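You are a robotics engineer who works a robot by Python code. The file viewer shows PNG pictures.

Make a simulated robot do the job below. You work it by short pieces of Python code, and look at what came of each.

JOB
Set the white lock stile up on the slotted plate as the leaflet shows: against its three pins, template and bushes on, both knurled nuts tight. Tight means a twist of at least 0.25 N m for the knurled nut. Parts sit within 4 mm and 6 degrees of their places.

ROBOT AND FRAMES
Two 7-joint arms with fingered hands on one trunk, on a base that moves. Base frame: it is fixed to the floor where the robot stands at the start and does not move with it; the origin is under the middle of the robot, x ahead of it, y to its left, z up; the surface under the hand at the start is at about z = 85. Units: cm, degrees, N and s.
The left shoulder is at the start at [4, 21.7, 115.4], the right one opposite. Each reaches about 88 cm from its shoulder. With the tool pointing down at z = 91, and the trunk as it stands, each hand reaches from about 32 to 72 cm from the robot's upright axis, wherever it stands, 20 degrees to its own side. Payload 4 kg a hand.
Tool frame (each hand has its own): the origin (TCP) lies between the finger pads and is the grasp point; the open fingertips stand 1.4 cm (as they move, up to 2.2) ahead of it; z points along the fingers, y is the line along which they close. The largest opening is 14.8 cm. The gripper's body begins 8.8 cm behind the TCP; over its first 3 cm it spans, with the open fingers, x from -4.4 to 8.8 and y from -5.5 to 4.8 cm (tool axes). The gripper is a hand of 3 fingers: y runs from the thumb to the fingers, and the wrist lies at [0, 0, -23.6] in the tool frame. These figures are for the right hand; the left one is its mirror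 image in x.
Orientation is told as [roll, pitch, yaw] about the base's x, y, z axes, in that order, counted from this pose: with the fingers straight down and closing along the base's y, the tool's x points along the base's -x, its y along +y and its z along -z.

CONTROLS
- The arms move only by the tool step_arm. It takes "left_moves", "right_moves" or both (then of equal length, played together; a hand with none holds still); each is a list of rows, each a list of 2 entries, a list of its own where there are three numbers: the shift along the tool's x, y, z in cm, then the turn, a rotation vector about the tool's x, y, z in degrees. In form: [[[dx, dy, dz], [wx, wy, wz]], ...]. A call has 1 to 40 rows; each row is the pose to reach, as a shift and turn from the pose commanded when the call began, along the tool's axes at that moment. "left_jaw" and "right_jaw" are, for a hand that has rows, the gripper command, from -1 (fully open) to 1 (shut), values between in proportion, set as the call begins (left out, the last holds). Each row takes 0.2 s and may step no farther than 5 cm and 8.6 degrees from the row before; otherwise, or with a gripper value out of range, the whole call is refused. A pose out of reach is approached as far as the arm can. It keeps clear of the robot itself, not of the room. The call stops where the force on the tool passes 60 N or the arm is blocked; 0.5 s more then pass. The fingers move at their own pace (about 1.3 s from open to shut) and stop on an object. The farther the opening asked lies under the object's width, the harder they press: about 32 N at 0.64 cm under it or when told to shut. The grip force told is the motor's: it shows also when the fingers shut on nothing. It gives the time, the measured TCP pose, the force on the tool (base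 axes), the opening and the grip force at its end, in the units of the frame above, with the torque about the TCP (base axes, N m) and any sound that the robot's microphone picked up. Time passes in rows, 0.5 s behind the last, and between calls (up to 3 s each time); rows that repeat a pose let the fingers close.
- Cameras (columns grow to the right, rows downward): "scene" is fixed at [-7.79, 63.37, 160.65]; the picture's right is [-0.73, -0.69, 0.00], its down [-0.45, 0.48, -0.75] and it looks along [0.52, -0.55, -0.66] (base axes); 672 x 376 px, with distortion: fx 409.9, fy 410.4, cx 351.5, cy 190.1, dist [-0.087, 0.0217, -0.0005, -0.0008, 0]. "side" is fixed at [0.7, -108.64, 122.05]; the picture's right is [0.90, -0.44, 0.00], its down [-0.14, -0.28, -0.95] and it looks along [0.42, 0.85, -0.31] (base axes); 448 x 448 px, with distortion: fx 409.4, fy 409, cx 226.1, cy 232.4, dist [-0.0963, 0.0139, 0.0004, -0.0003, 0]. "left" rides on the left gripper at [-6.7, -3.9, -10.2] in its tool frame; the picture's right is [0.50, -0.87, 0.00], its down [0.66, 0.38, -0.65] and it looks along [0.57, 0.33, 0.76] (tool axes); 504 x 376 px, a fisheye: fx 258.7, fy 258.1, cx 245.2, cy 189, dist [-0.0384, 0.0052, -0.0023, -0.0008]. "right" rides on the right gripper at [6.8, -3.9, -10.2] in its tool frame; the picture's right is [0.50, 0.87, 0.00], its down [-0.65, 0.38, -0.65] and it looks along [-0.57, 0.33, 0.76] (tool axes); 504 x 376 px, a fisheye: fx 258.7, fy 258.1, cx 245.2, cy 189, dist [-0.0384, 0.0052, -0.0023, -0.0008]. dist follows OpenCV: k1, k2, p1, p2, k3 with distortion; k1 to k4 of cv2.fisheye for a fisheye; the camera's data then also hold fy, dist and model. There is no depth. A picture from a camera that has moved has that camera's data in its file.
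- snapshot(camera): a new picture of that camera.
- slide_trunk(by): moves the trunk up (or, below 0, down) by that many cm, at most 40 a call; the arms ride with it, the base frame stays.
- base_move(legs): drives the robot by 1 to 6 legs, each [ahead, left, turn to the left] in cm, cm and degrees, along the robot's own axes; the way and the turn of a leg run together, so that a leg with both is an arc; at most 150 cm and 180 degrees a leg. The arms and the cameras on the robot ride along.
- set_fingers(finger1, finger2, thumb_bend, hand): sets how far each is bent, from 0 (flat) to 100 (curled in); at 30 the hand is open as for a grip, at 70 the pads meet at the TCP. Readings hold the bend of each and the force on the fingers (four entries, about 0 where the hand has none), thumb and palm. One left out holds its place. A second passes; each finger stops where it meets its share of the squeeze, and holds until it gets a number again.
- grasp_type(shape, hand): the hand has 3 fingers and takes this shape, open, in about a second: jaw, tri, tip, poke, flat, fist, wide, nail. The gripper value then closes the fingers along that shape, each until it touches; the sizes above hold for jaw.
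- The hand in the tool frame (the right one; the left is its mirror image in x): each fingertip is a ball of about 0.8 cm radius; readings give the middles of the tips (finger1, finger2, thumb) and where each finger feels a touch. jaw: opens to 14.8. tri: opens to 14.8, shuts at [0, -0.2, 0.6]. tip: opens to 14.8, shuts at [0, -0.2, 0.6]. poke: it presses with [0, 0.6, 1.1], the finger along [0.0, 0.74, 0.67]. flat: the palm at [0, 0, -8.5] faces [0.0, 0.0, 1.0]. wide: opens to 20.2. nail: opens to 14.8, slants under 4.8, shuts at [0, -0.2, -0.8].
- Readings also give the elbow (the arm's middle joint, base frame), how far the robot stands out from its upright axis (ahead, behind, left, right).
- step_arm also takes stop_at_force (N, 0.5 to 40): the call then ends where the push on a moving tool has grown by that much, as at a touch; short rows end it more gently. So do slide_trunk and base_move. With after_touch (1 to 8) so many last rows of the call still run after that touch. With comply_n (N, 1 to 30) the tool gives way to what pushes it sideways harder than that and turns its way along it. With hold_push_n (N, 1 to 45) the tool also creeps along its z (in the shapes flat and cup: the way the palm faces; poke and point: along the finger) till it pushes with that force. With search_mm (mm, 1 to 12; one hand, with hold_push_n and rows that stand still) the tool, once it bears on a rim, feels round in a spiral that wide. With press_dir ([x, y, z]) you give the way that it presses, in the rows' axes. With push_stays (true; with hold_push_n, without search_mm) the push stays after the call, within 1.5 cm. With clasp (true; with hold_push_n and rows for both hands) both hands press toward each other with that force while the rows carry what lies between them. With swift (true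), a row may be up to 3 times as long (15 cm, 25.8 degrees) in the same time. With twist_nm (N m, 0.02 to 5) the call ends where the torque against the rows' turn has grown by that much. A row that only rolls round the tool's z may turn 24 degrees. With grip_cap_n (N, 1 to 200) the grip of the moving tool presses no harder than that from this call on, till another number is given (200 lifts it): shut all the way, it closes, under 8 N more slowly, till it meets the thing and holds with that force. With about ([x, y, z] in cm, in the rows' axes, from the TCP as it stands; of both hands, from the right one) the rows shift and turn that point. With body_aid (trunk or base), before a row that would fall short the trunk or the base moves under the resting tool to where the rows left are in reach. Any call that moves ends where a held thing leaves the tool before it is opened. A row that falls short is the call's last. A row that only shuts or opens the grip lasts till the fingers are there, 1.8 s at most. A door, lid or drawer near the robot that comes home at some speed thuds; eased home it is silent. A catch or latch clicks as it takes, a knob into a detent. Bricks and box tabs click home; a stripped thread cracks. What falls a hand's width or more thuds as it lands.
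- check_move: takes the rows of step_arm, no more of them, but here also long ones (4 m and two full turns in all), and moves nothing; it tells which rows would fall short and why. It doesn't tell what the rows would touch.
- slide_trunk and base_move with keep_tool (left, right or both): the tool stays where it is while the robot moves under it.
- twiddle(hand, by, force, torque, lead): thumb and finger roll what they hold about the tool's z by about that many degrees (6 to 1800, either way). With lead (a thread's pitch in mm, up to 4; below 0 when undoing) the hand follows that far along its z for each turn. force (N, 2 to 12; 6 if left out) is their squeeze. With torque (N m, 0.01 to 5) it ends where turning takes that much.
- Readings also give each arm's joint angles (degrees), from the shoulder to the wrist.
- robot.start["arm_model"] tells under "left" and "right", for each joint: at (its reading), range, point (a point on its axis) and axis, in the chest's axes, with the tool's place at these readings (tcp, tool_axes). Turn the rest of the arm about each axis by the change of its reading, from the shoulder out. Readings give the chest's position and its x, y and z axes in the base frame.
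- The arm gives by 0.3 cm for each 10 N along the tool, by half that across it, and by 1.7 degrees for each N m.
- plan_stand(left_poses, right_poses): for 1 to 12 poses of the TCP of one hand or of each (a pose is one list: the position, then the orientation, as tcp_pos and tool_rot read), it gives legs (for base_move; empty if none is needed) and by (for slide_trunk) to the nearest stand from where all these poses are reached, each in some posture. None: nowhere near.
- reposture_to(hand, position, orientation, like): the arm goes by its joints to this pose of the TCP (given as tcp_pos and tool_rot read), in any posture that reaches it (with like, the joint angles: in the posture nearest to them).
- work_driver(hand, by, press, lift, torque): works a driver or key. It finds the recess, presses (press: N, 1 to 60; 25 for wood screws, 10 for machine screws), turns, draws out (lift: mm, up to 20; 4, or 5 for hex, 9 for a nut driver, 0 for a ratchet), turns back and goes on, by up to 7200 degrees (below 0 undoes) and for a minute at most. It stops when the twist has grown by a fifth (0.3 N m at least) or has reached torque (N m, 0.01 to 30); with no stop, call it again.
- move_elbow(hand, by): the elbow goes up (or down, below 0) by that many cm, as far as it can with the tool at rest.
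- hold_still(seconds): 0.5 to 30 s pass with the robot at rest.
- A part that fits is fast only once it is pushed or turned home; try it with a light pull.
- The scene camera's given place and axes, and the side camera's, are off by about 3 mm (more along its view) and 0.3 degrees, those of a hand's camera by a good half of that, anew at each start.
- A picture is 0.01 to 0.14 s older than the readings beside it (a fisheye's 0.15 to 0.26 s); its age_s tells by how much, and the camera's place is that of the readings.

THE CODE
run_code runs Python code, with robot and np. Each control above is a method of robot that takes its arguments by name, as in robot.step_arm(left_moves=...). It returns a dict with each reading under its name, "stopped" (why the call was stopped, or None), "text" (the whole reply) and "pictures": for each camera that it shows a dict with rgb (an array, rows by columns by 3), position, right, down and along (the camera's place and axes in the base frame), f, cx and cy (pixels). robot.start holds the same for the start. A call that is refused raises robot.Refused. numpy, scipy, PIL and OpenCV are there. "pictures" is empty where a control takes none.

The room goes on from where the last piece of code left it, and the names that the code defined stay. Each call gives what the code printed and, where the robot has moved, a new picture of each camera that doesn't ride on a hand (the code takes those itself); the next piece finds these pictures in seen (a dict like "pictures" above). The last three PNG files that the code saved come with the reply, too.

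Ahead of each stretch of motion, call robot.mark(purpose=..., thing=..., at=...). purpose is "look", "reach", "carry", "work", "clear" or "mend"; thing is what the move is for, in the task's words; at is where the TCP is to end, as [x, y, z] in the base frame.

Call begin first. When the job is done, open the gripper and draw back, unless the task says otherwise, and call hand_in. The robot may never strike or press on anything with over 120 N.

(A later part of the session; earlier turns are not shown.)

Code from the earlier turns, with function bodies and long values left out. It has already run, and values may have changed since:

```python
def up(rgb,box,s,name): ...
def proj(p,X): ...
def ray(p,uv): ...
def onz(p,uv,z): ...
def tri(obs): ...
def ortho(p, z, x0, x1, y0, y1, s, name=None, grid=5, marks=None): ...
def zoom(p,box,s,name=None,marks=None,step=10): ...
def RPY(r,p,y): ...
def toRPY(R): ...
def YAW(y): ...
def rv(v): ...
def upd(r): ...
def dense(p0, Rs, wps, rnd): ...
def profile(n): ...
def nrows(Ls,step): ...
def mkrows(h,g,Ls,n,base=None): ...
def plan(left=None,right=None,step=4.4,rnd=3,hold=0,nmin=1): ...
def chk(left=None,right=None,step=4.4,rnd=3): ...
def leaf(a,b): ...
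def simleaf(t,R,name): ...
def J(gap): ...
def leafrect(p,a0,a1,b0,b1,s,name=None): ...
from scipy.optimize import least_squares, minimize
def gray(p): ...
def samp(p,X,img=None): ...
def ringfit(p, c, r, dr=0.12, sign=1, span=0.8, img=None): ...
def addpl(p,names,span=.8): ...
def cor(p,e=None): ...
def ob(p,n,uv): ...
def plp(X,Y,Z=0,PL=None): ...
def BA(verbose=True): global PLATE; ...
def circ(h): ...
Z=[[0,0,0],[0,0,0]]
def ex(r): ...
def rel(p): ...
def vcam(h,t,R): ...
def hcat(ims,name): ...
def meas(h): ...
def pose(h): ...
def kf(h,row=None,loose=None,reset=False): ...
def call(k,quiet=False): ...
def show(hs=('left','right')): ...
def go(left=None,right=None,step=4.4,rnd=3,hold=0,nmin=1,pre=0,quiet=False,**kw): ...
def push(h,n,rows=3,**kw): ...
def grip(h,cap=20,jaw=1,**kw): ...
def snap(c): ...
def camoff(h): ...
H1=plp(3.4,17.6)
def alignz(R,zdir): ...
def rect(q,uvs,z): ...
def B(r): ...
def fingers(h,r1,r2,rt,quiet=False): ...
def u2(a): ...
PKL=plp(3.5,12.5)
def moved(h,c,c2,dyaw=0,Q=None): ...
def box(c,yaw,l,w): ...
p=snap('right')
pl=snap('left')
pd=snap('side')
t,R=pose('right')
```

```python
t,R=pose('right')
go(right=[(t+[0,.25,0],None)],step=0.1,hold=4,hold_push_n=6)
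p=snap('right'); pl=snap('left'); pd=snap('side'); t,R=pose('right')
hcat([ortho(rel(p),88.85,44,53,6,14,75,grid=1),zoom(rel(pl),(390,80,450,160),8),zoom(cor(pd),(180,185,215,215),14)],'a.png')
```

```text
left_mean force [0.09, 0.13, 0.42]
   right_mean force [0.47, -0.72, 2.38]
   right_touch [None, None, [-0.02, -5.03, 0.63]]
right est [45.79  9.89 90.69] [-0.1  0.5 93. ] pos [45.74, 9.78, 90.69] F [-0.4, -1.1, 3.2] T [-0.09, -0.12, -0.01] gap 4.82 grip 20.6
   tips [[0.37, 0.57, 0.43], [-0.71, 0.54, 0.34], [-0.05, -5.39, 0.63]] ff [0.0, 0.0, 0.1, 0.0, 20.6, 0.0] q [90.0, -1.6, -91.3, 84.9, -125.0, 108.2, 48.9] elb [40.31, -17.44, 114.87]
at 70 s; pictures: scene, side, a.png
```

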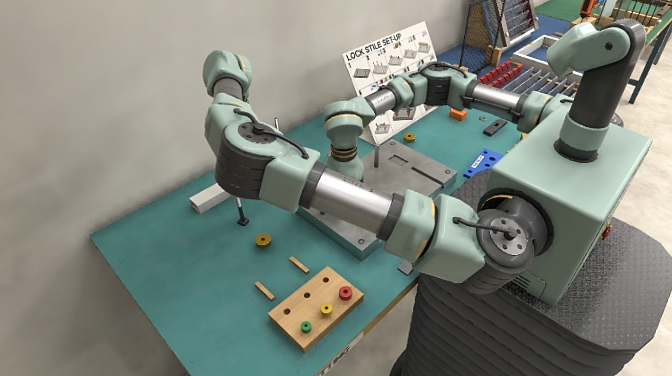

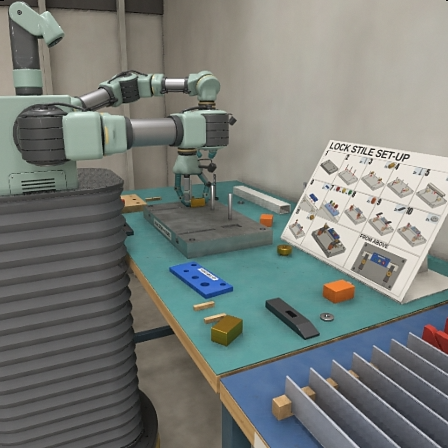

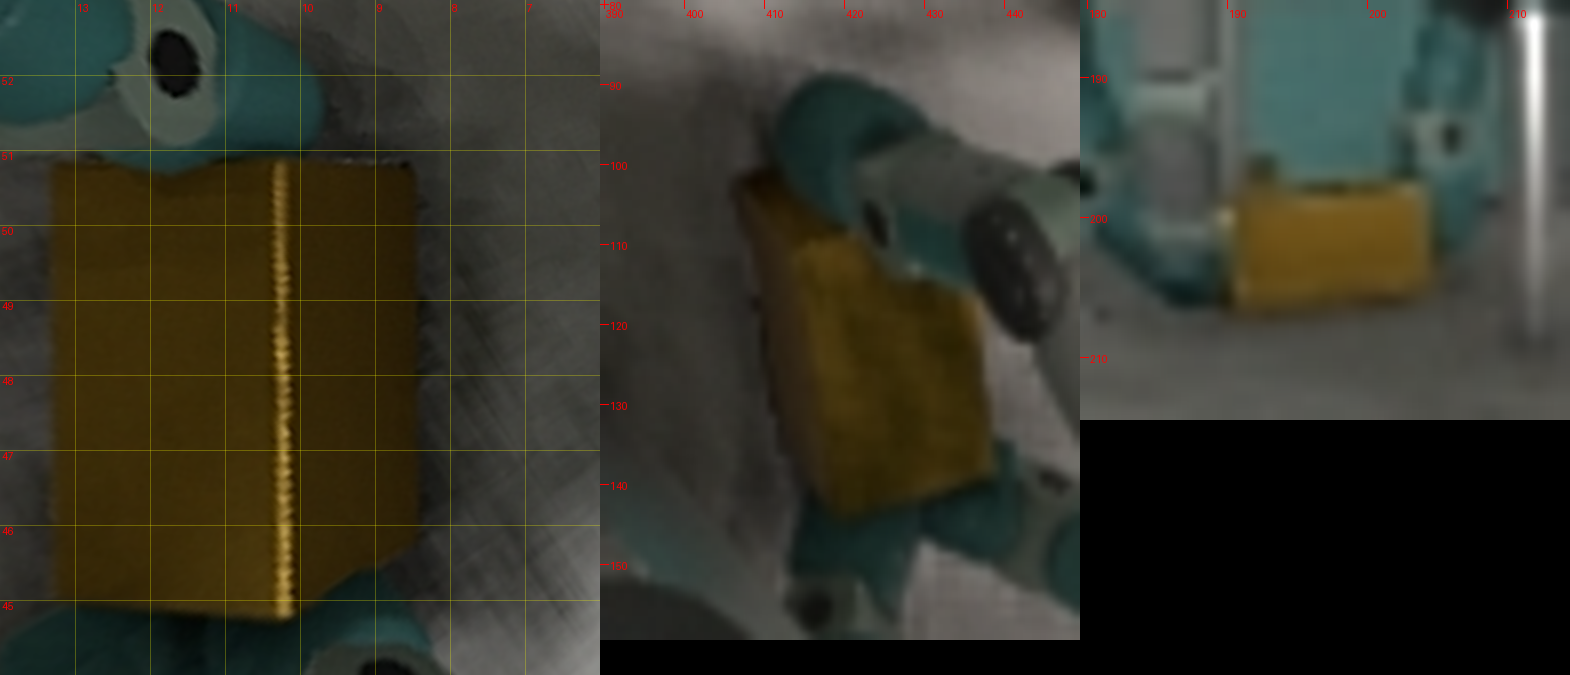

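```python
go(right=[moved('right',[48.3,9.9,88.7],[48.3,10.08,88.7],Q=rv([4,0,0]))],step=0.6,hold=4,hold_push_n=6)
p=snap('right'); pl=snap('left'); pd=snap('side'); t,R=pose('right')
hcat([ortho(rel(p),88.85,44,53,6,14,75,grid=1),zoom(rel(pl),(390,80,450,160),8),zoom(cor(pd),(180,185,215,215),14)],'a.png')
```

```text
left_mean force [0.1, -0.12, -0.21]
   right_mean force [1.05, -0.3, 2.65]
   right_touch [None, None, [-0.04, -4.99, 0.55]]
right est [45.78  9.9  90.66] [-0.3 -3.5 93. ] pos [45.73, 9.82, 90.66] F [1.3, -0.2, 2.8] T [-0.1, -0.13, -0.03] gap 4.88 grip 19.9
   tips [[0.23, 0.51, 0.47], [-0.71, 0.54, 0.34], [-0.05, -5.39, 0.63]] ff [0.0, 0.0, 0.0, 0.1, 20.9, 0.0] q [88.3, 1.0, -89.1, 87.7, -125.3, 105.7, 50.4] elb [40.63, -19.34, 114.17]
at 73 s; pictures: scene, side, a.png
```

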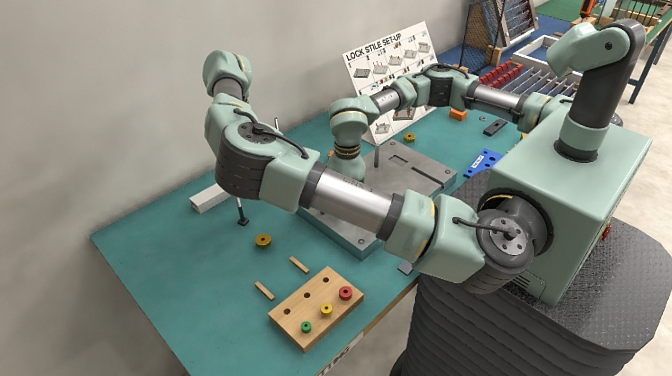

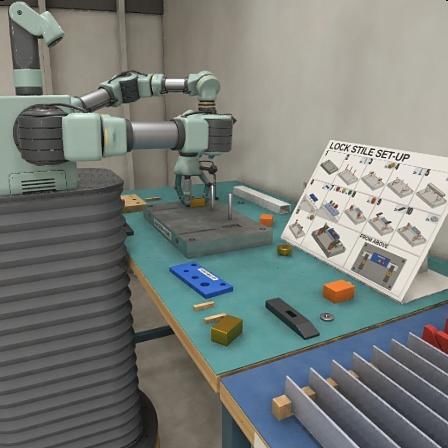

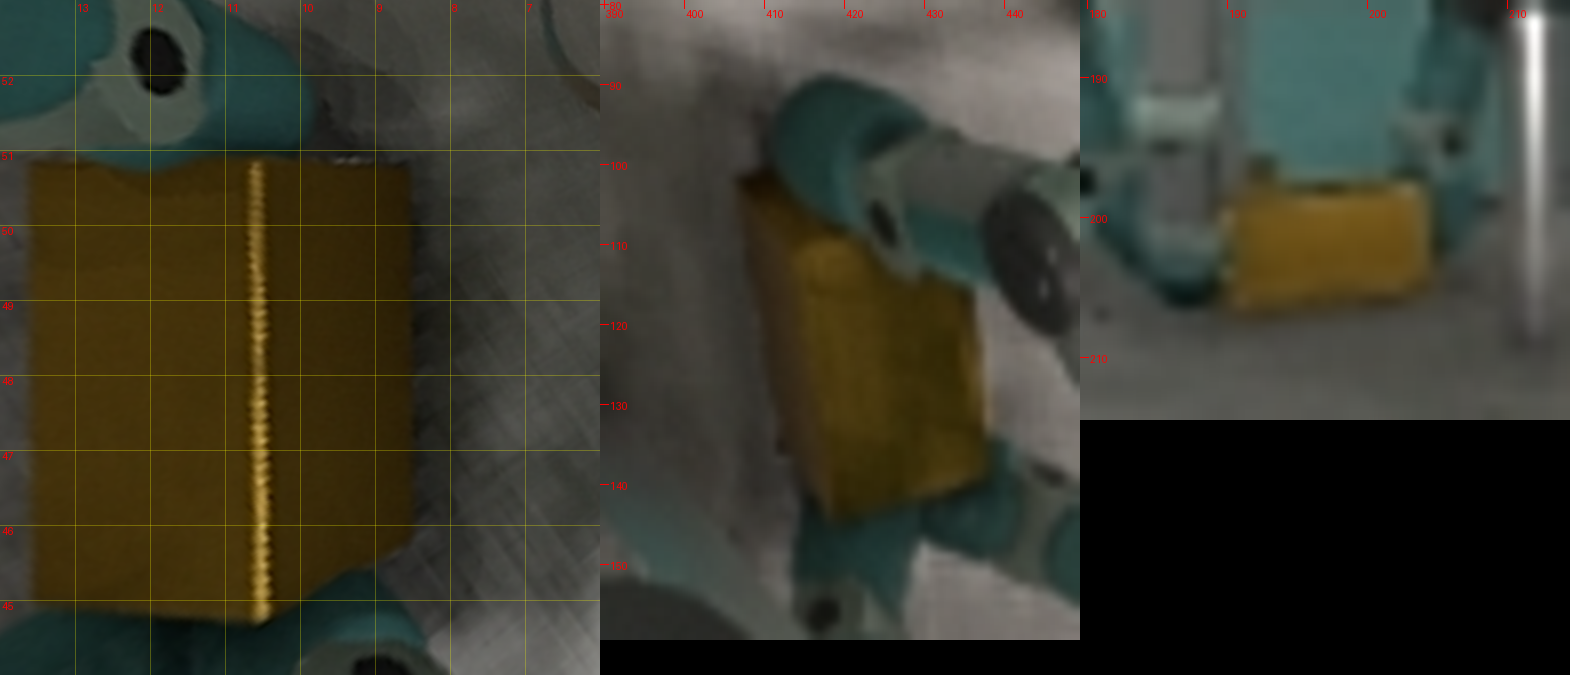

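```python
def bright(p,g=0.6):
    q=dict(p); q['rgb']=(255*(p['rgb']/255.)**g).astype(np.uint8); return q
p=snap('right'); pl=snap('left')
zoom(bright(rel(p)),(130,80,260,190),10,'a.png',marks=box(PKL,0,5.12,3.12))
zoom(bright(rel(pl)),(395,85,450,155),14,'b.png',marks=box(PKL,0,5.12,3.12))
```

```text
at 73 s; pictures: a.png, b.png
```

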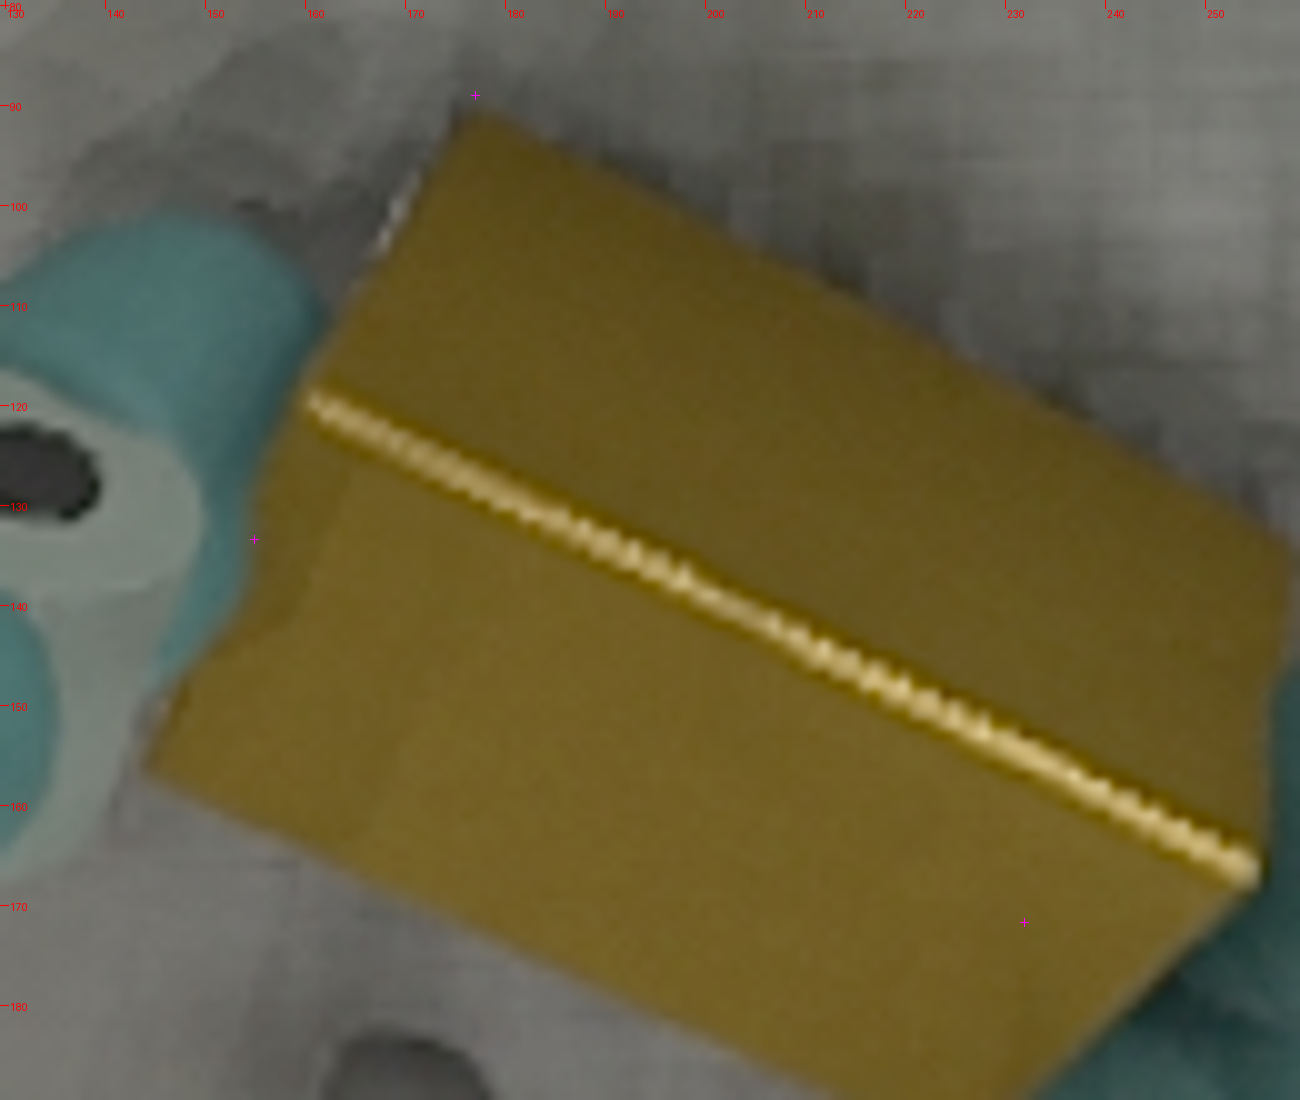

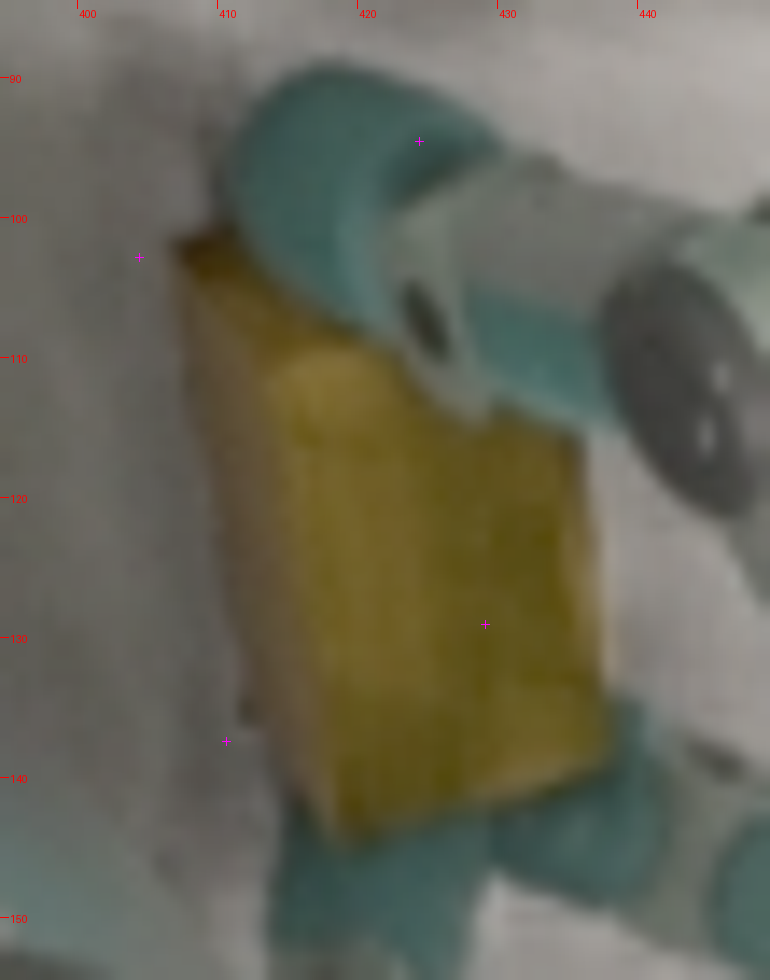

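```python
def pnp(views,c0,R0_=np.eye(3),free=None):
    # views: [(cam,[(model point,uv),...])]
    def res(x): 
        Rm=rv(x[3:6])@R0_
        return np.concatenate([proj(q,x[:3]+Rm@np.array(m,float))-uv for q,L_ in views for m,uv in L_])
    s=least_squares(res,np.r_[c0,0,0,0]); print('ctr',s.x[:3].round(2),'rotvec',s.x[3:].round(1),'res',np.abs(s.fun).max().round(1)); return s.x[:3],rv(s.x[3:6])@R0_
q=rel(p)
for H in(2.3,2.4,2.5):
    c,Rb=pnp([(q,[((2.5,-1.47,H-.03),(160.3,119.5)),((-2.5,-1.47,H-.03),(254.8,166.7)),((2.5,1.47,H-.03),(143.3,156.6)),((2.48,-1.5,.04),(177,90.3)),((-2.48,-1.5,.04),(259.3,134))])],[48.3,10,88.7])
print(onz(q,(175.3,90.8),88.85),onz(q,(177,90.3),88.89),onz(q,(259.3,134),88.89))
```

```text
ctr [48.32  9.96 88.63] rotvec [-11.9  -2.8  -1. ] res 1.1
ctr [48.3  10.01 88.52] rotvec [-10.9  -2.   -0.6] res 0.6
ctr [48.27 10.06 88.42] rotvec [-10.   -1.3  -0.3] res 0.5
[50.81434344  8.61504601 88.85      ] [50.74571733  8.52597021 88.89      ] [45.83475093  8.47256965 88.89      ]
at 73 s; pictures: none, as the robot has not moved
```

```python
robot.mark(purpose='mend',thing='first brass block',at=[45.8,9.7,90.6])
a=moved('right',[48.29,10.0,88.55],[48.26,10.16,89.0],Q=rv([0,0,.5])@rv([9,1.2,0]))
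go(right=[a],step=1.5)
p=snap('right'); t,R=pose('right')
zoom(bright(rel(p)),(130,80,270,190),7,'a.png',marks=box(PKL,0,5.12,3.12))
```

```text
right_touch [None, None, [0.04, -4.95, 0.66]]
right est [45.76  9.69 91.03] [  0.5 -12.6  93.3] pos [45.67, 9.64, 90.96] F [-0.4, 0.0, -1.1] T [-0.02, 0.05, -0.03] gap 4.88 grip 20.4
   tips [[0.36, 0.59, 0.39], [-0.71, 0.54, 0.34], [-0.05, -5.39, 0.63]] ff [0.0, 0.0, 0.1, 0.0, 20.7, 0.0] q [84.1, 6.8, -83.8, 92.8, -124.5, 100.2, 51.3] elb [40.44, -23.17, 111.96]
at 74 s; pictures: scene, side, a.png
```

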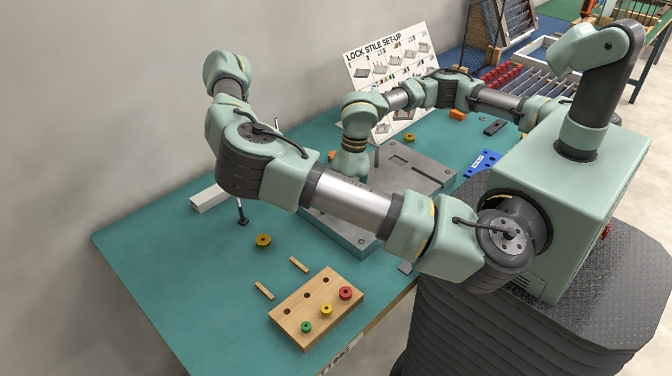

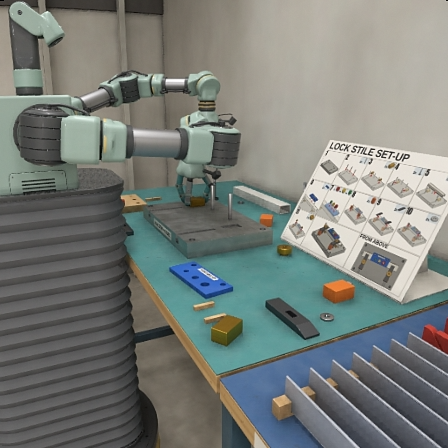

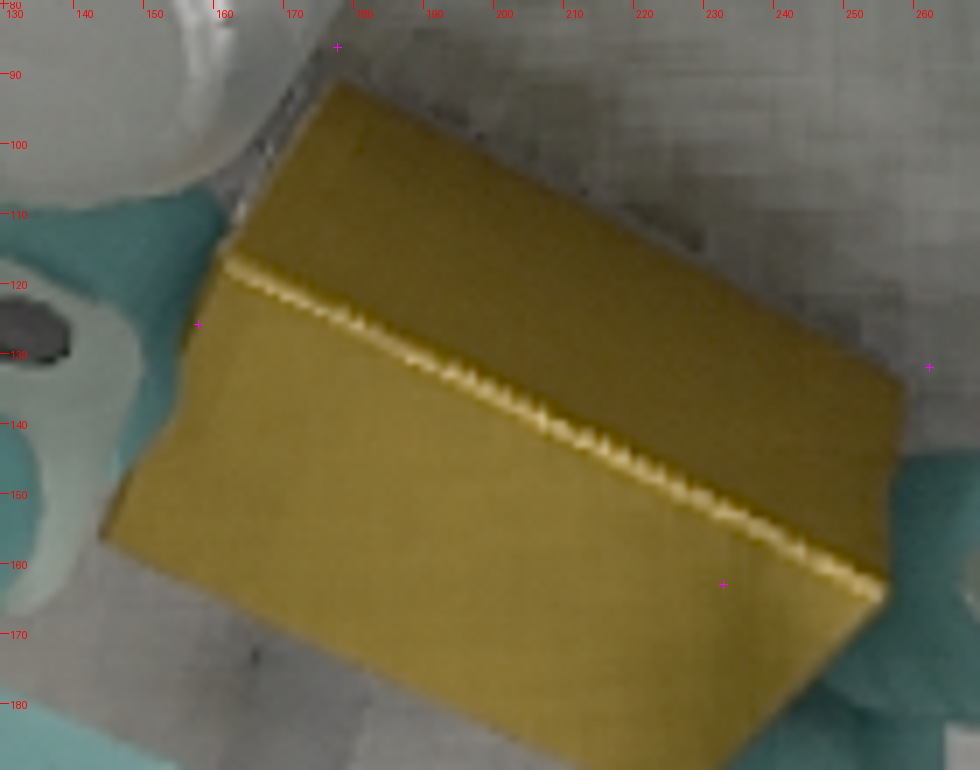

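```python
t,R=pose('right')
go(right=[(t+[0,0,-0.9],None)],step=0.2,stop_at_force=5)
p=snap('right'); pl=snap('left'); pd=snap('side')
hcat([zoom(bright(rel(p)),(130,80,270,190),6,marks=box(PKL,0,5.12,3.12)),zoom(bright(rel(pl)),(395,85,450,155),9),zoom(cor(pd),(185,190,210,215),12)],'a.png')
```

```text
STOPPED stopped in row 4 (right hand): the force on the tool changed by as much as was asked; the commanded pose now l
   right_touch [None, None, [-0.04, -5.01, 0.53]]
right est [45.74  9.68 90.91] [  0.5 -12.6  93.2] pos [45.68, 9.64, 90.91] F [-0.3, 0.0, -1.3] T [-0.06, 0.1, 0.0] gap 4.88 grip 20.0
   tips [[0.36, 0.59, 0.39], [-0.71, 0.54, 0.34], [-0.05, -5.39, 0.63]] ff [0.0, 0.1, 0.1, 0.1, 20.7, 0.1] q [84.1, 6.8, -83.8, 92.6, -124.3, 100.2, 51.1] elb [40.44, -23.17, 111.96]
at 75 s; pictures: scene, side, a.png
```

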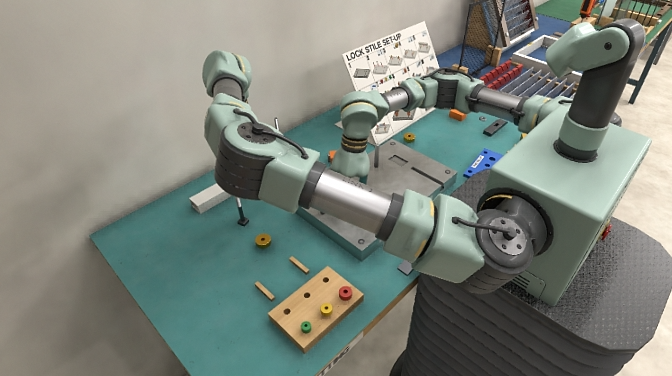

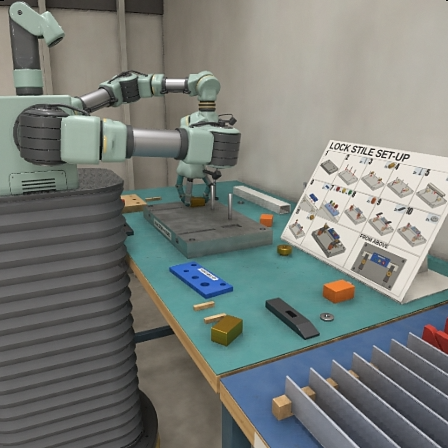

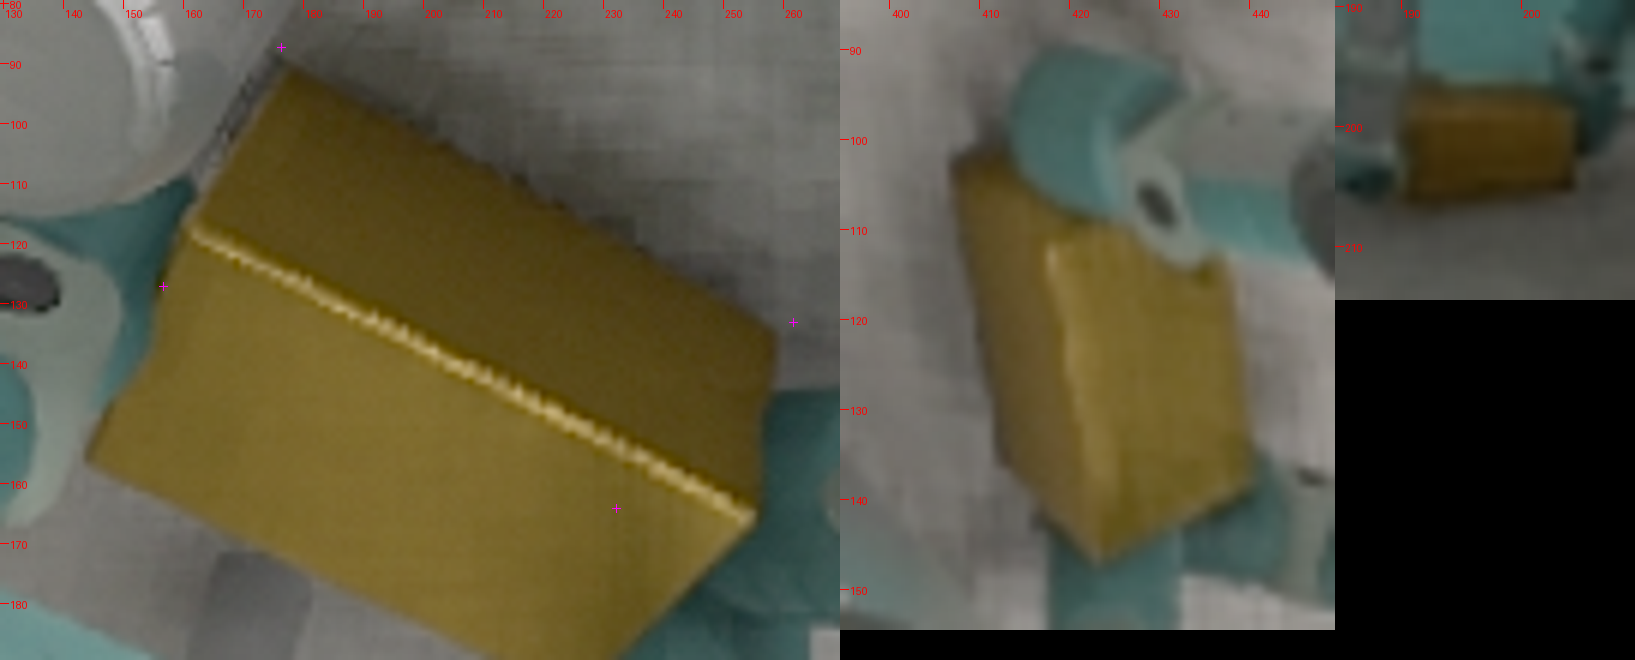

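```python
def down(h): return [float(x) for x in pose(h)[1].T@np.array([0,0,-1.])]
r=push('right',8,search_mm=2,press_dir=down('right'))
p=snap('right'); pl=snap('left'); pd=snap('side')
hcat([zoom(bright(rel(p)),(130,80,270,190),6,marks=box(PKL,0,5.12,3.12)),zoom(bright(rel(pl)),(395,85,450,155),9),zoom(cor(pd),(185,190,210,215),12)],'a.png')
```

```text
left_mean force [-0.03, -0.02, 0.03]
   right_mean force [-0.91, -0.42, 1.91]
   right_touch [None, None, [0.01, -4.88, 0.69]]
   the right tool went since the first touch [0.11, 0.07, -0.37]
right est [45.99  9.83 90.56] [ -4.9 -12.3  93.4] pos [45.96, 9.84, 90.45] F [-2.5, 0.1, -3.8] T [-0.04, 0.14, -0.03] gap 4.77 grip 19.9
   tips [[0.33, 0.61, 0.52], [-0.7, 0.59, 0.46], [-0.05, -5.39, 0.63]] ff [0.1, 0.0, 0.0, 0.1, 19.0, 0.0] q [84.4, 7.2, -85.6, 97.4, -129.4, 98.0, 57.1] elb [40.57, -23.39, 112.09]
at 93 s; pictures: scene, side, a.png
```

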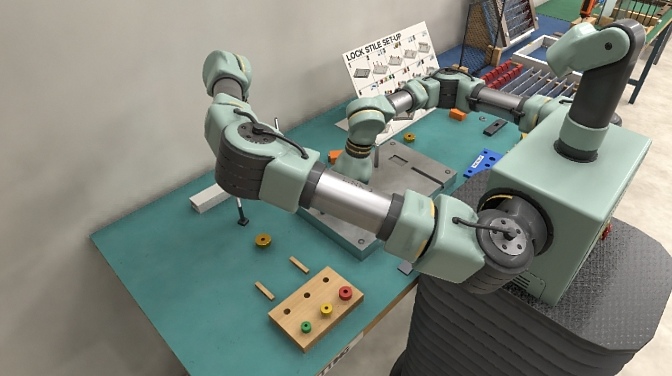

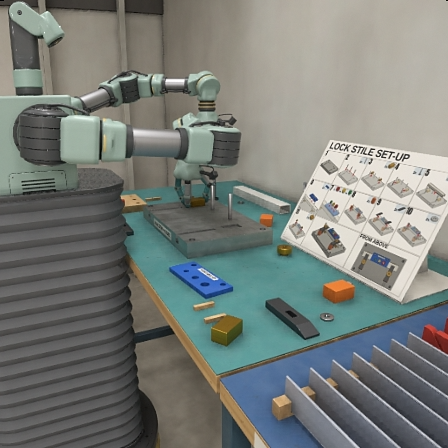

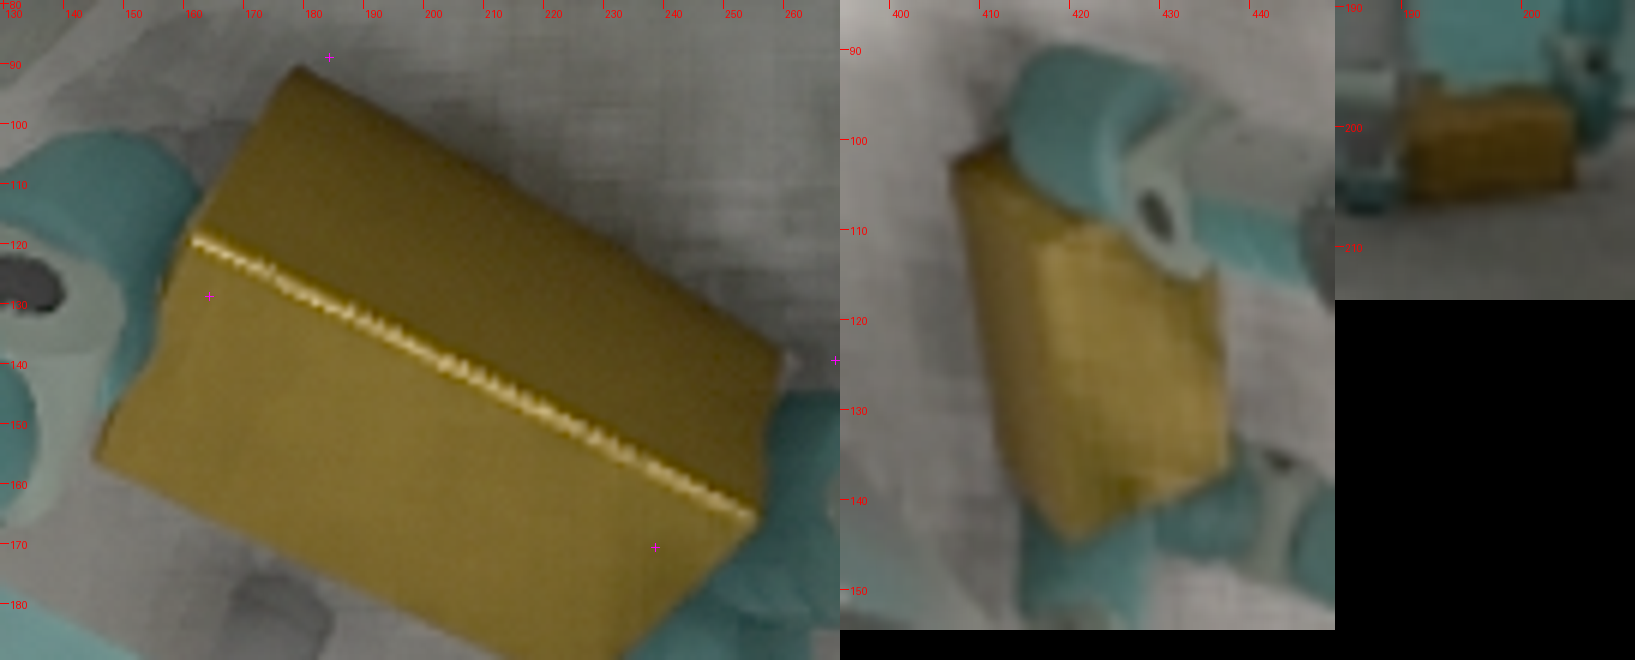

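```python
p=snap('right'); q=rel(p)
for H in(2.4,2.5):
    c,Rb=pnp([(q,[((2.5,-1.47,H-.03),(161.3,119)),((-2.5,-1.47,H-.03),(255.5,165.7)),((2.5,1.47,H-.03),(144.3,156)),((2.48,-1.5,.04),(179,90.3))])],[48.3,10,88.7])
print(onz(q,(260.3,138),88.85),onz(q,(179,90.3),88.89))
zoom(bright(q),(150,70,280,170),9,'a.png')
zoom(bright(cor(snap('side'))),(185,190,215,215),24,'b.png',marks=box(PKL+[0,0,2],0,5,3))
```

```text
ctr [48.61 10.3  88.56] rotvec [-1.2 -5.5 -1.3] res 1.1
ctr [48.61 10.35 88.44] rotvec [-0.6 -5.2 -1. ] res 0.7
[46.06162223  8.69387415 88.85      ] [50.99188941  8.67699177 88.89      ]
at 93 s; pictures: a.png, b.png
```

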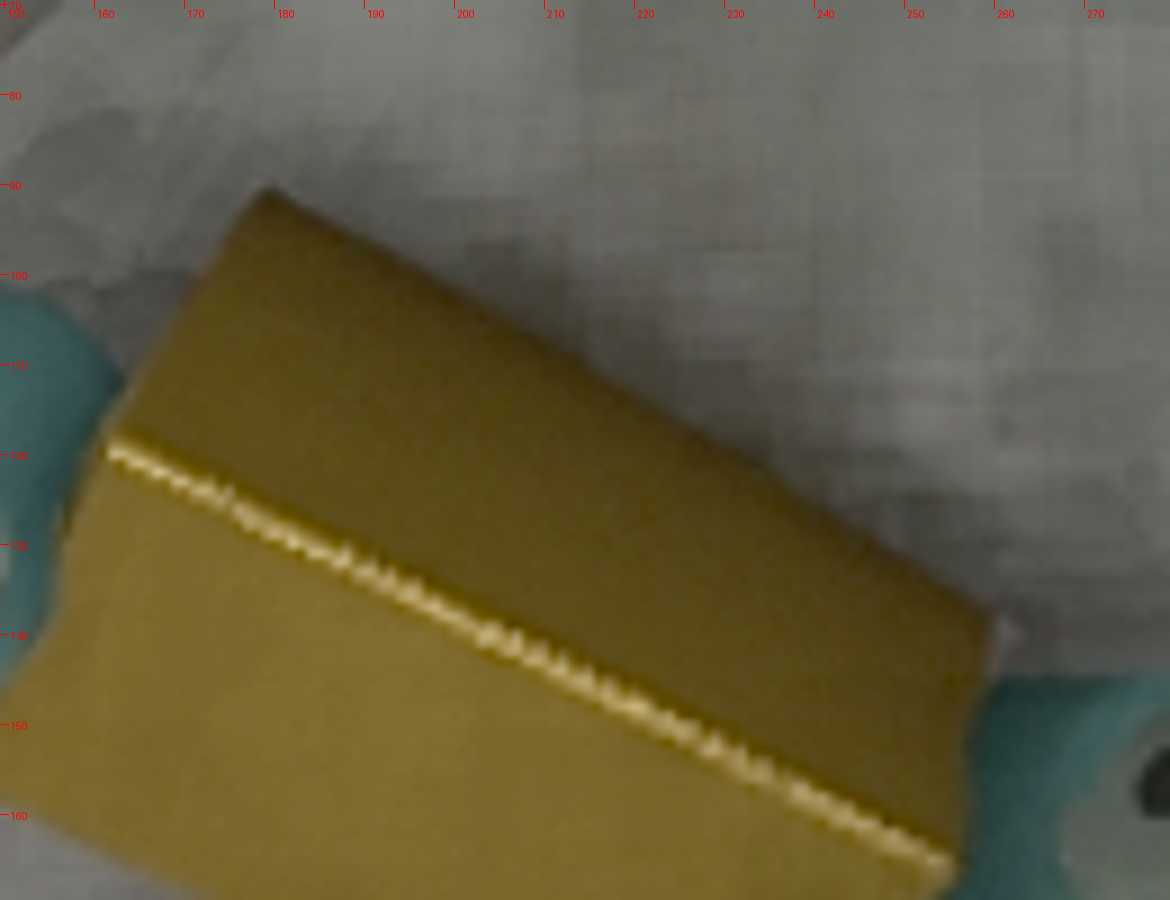

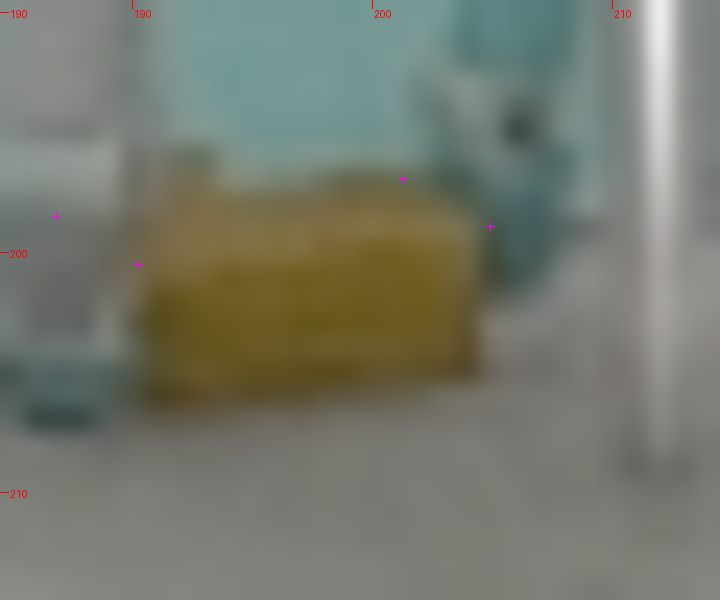

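```python
a=moved('right',[46.1,10.3,88.35],[45.98,10.3,88.35],Q=rv([0,5,0]))
go(right=[a],step=1.0,quiet=True)
push('right',8,rows=4,press_dir=down('right'))
p=snap('right'); q=rel(p); pl=snap('left')
hcat([zoom(bright(q),(130,70,280,190),6),zoom(bright(rel(pl)),(395,85,450,155),9)],'a.png')
```

```text
left_mean force [0.23, -0.24, 0.05]
   right_mean force [-3.43, -0.93, 1.02]
   right_touch [None, None, [0.05, -4.85, 0.61]]
right est [46.02  9.76 90.33] [ -0.1 -12.7  92.4] pos [45.99, 9.74, 90.42] F [-4.1, -0.9, 3.1] T [0.01, -0.12, -0.02] gap 4.72 grip 19.6
   tips [[0.33, 0.61, 0.52], [-0.7, 0.59, 0.46], [-0.05, -5.39, 0.63]] ff [0.0, 0.0, 0.0, 0.1, 19.3, 0.0] q [83.9, 6.7, -84.7, 92.7, -125.0, 98.6, 52.8] elb [40.41, -23.2, 111.57]
at 95 s; pictures: scene, side, a.png
```

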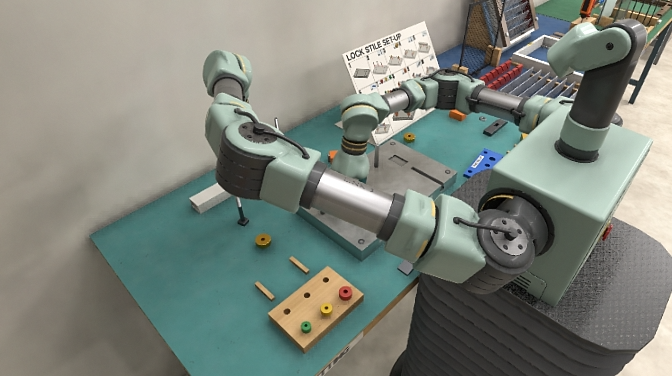

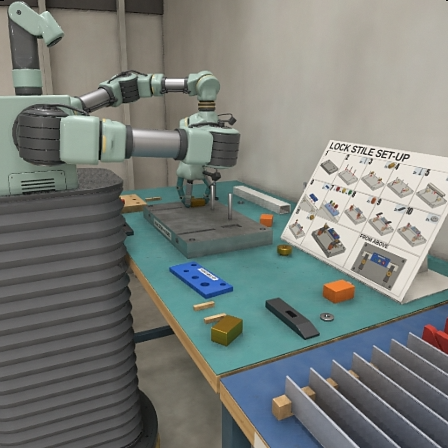

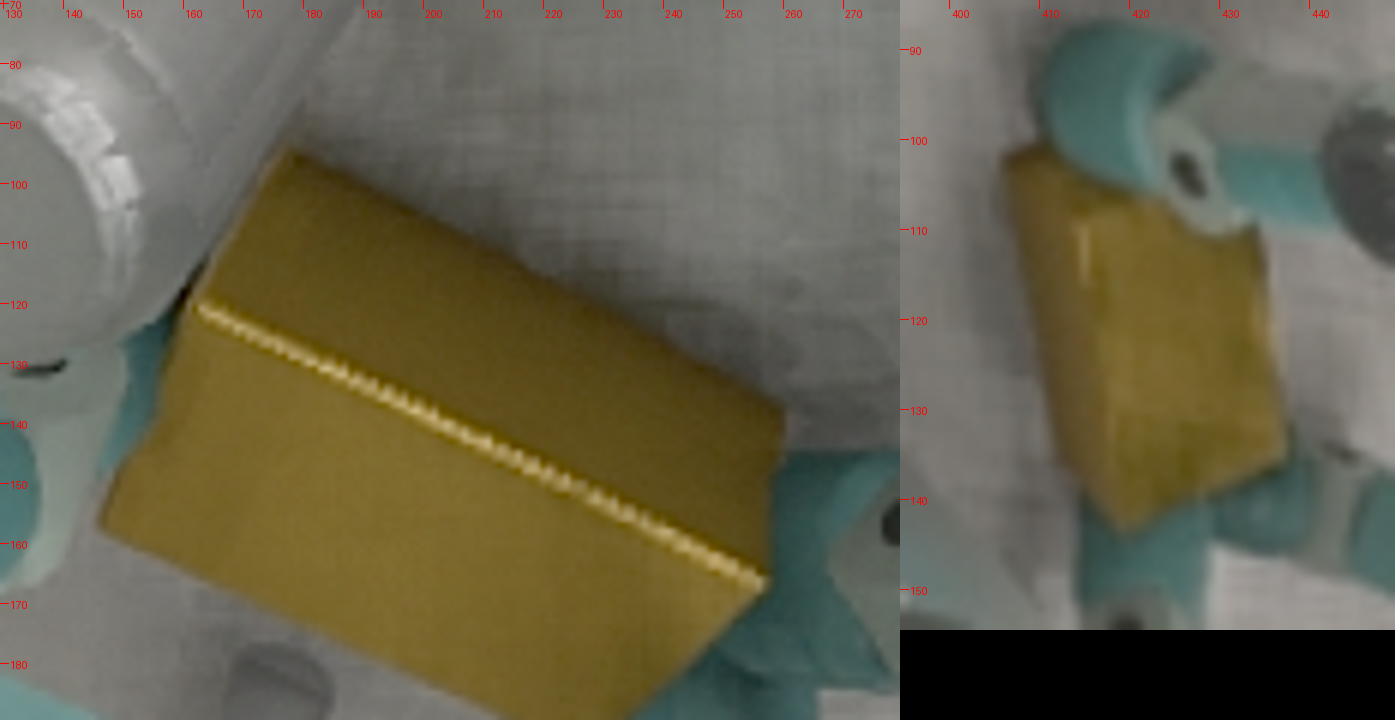

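```python
t,R=pose('right')
BB=np.array([26.4,-56.9,87.0]); tg=BB+1.15*u2(121.5)
robot.mark(purpose='reach',thing='second brass block',at=tg.tolist())
w=[(t+[-.3,0,8.5],None),([38,-12,101],YAW(70)),(tg+[0,0,9],YAW(31.5)),(tg+[0,0,4.5],YAW(31.5))]
chk(right=w)
go(right=w,pre=2,right_jaw=J(11.2),step=4.6)
fingers('right',3.0,3.0,4.2,quiet=True)
p=snap('right'); pl=snap('left'); ps=snap('scene'); pd=snap('side')
ortho(rel(p),87.2,18,34,-65,-47,50,'a.png',grid=2)
hcat([zoom(bright(rel(pl)),(390,85,450,155),9),zoom(bright(cor(pd)),(180,175,235,225),12,marks=box(PKL+[0,0,2],0,5,3)+[H1+[0,0,7.3]])],'b.png')
```

```text
every row is in reach
right fingertips at the last pose, as now bent (base frame): [[25.2, -55.5, 90.6], [26.0, -55.0, 90.7], [28.5, -60.5, 90.5]]
right est [ 25.73 -55.88  91.27] [ 0.3 -0.1 31.4] pos [25.72, -55.88, 91.25] F [-0.6, -0.7, 0.2] T [-0.06, -0.02, -0.01] gap 11.2 grip 0.1
   tips [[5.47, 3.21, 0.64], [-5.48, 3.18, 0.54], [-0.06, -6.39, 0.62]] ff [0.0, 0.0, 0.0, 0.1, 0.0, 0.0] q [95.6, 105.0, -94.5, 114.8, -126.8, 111.3, 32.2] elb [-2.55, -58.03, 114.34]
at 104 s; pictures: scene, side, a.png, b.png
```

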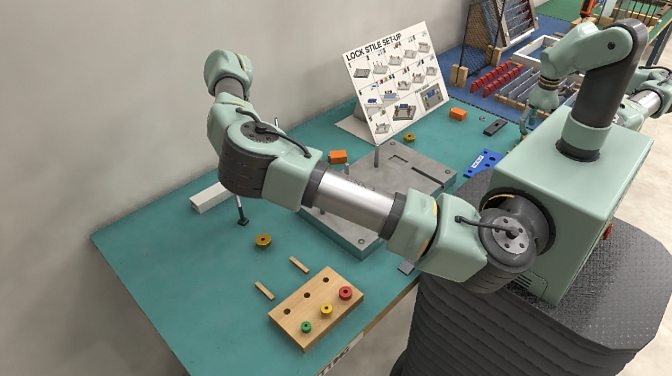

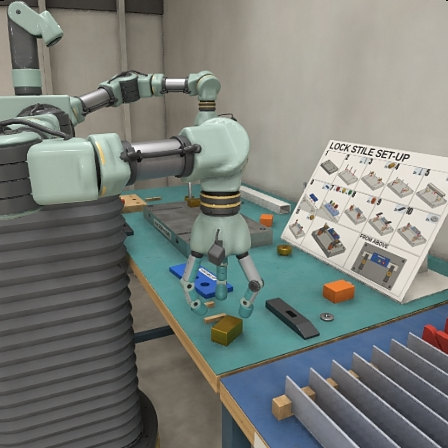

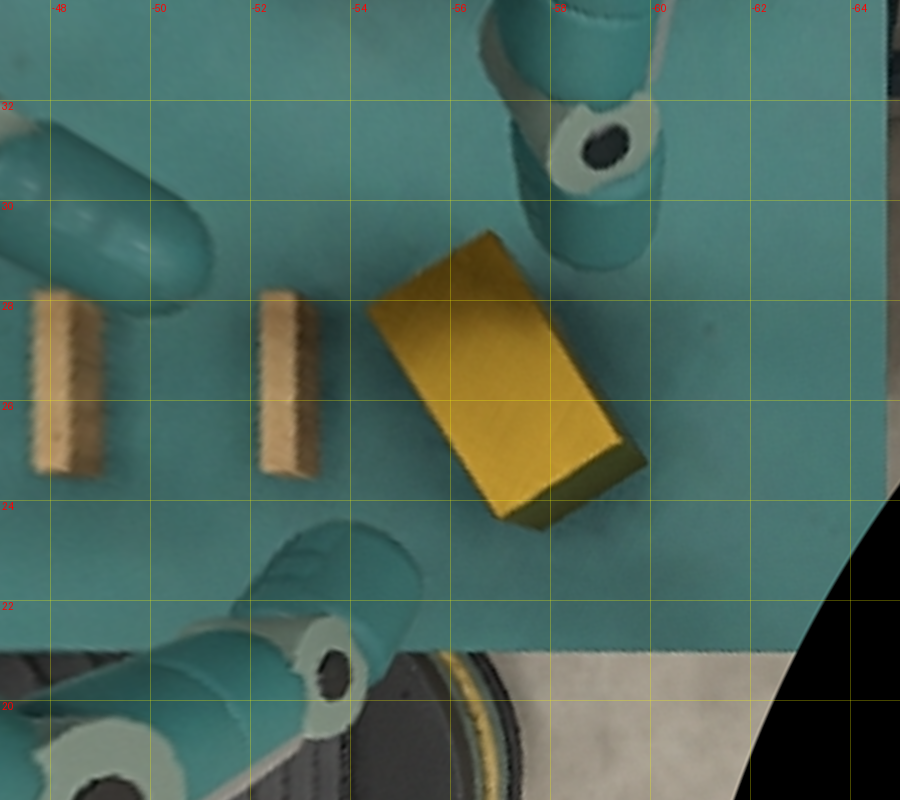

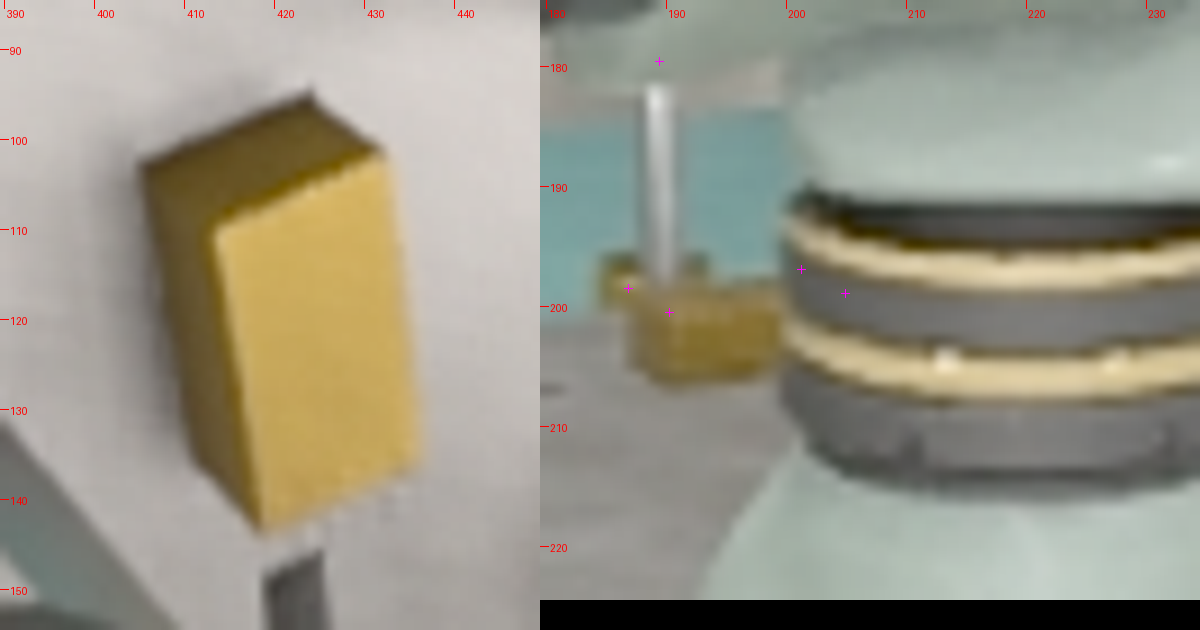

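```python
BB=np.array([26.52,-56.9,87.1]); tg=BB+1.1*u2(121.7)
go(right=[(tg,YAW(31.7))],step=2,quiet=True)
def grip(h,cap=20,jaw=1,rows=3,**kw):
    r=call(dict({h+'_moves':[Z]*rows,h+'_jaw':jaw},grip_cap_n=cap,**kw)); print('circle',circ(h)); return r
grip('right',18,rows=8)
p=snap('right'); ortho(rel(p),87.2,21,32,-63,-51,60,'a.png',grid=2)
```

```text
left_mean force [0.1, 0.19, -0.01]
   right_mean force [-0.02, 0.74, -0.08]
   right_touch [[0.72, 0.32, 0.36], [-0.31, 0.28, 0.37], [0.06, -2.8, 0.61]]
right est [ 26.09 -56.03  86.98] [-0.1  0.1 31.6] pos [26.12, -55.98, 86.8] F [-0.3, 0.9, -0.1] T [-0.05, 0.0, 0.0] gap 3.22 grip 18.1
   tips [[0.83, 0.78, 0.19], [-0.4, 0.63, 0.3], [0.02, -3.31, 0.56]] ff [12.0, 16.0, 0.0, 0.0, 21.0, 0.0] q [94.3, 103.9, -101.9, 114.0, -125.4, 100.3, 38.1] elb [-1.79, -57.52, 114.3]
circle (array([ 0.46, -1.27]), 1.28, np.float64(0.35))
at 108 s; pictures: scene, side, a.png
```

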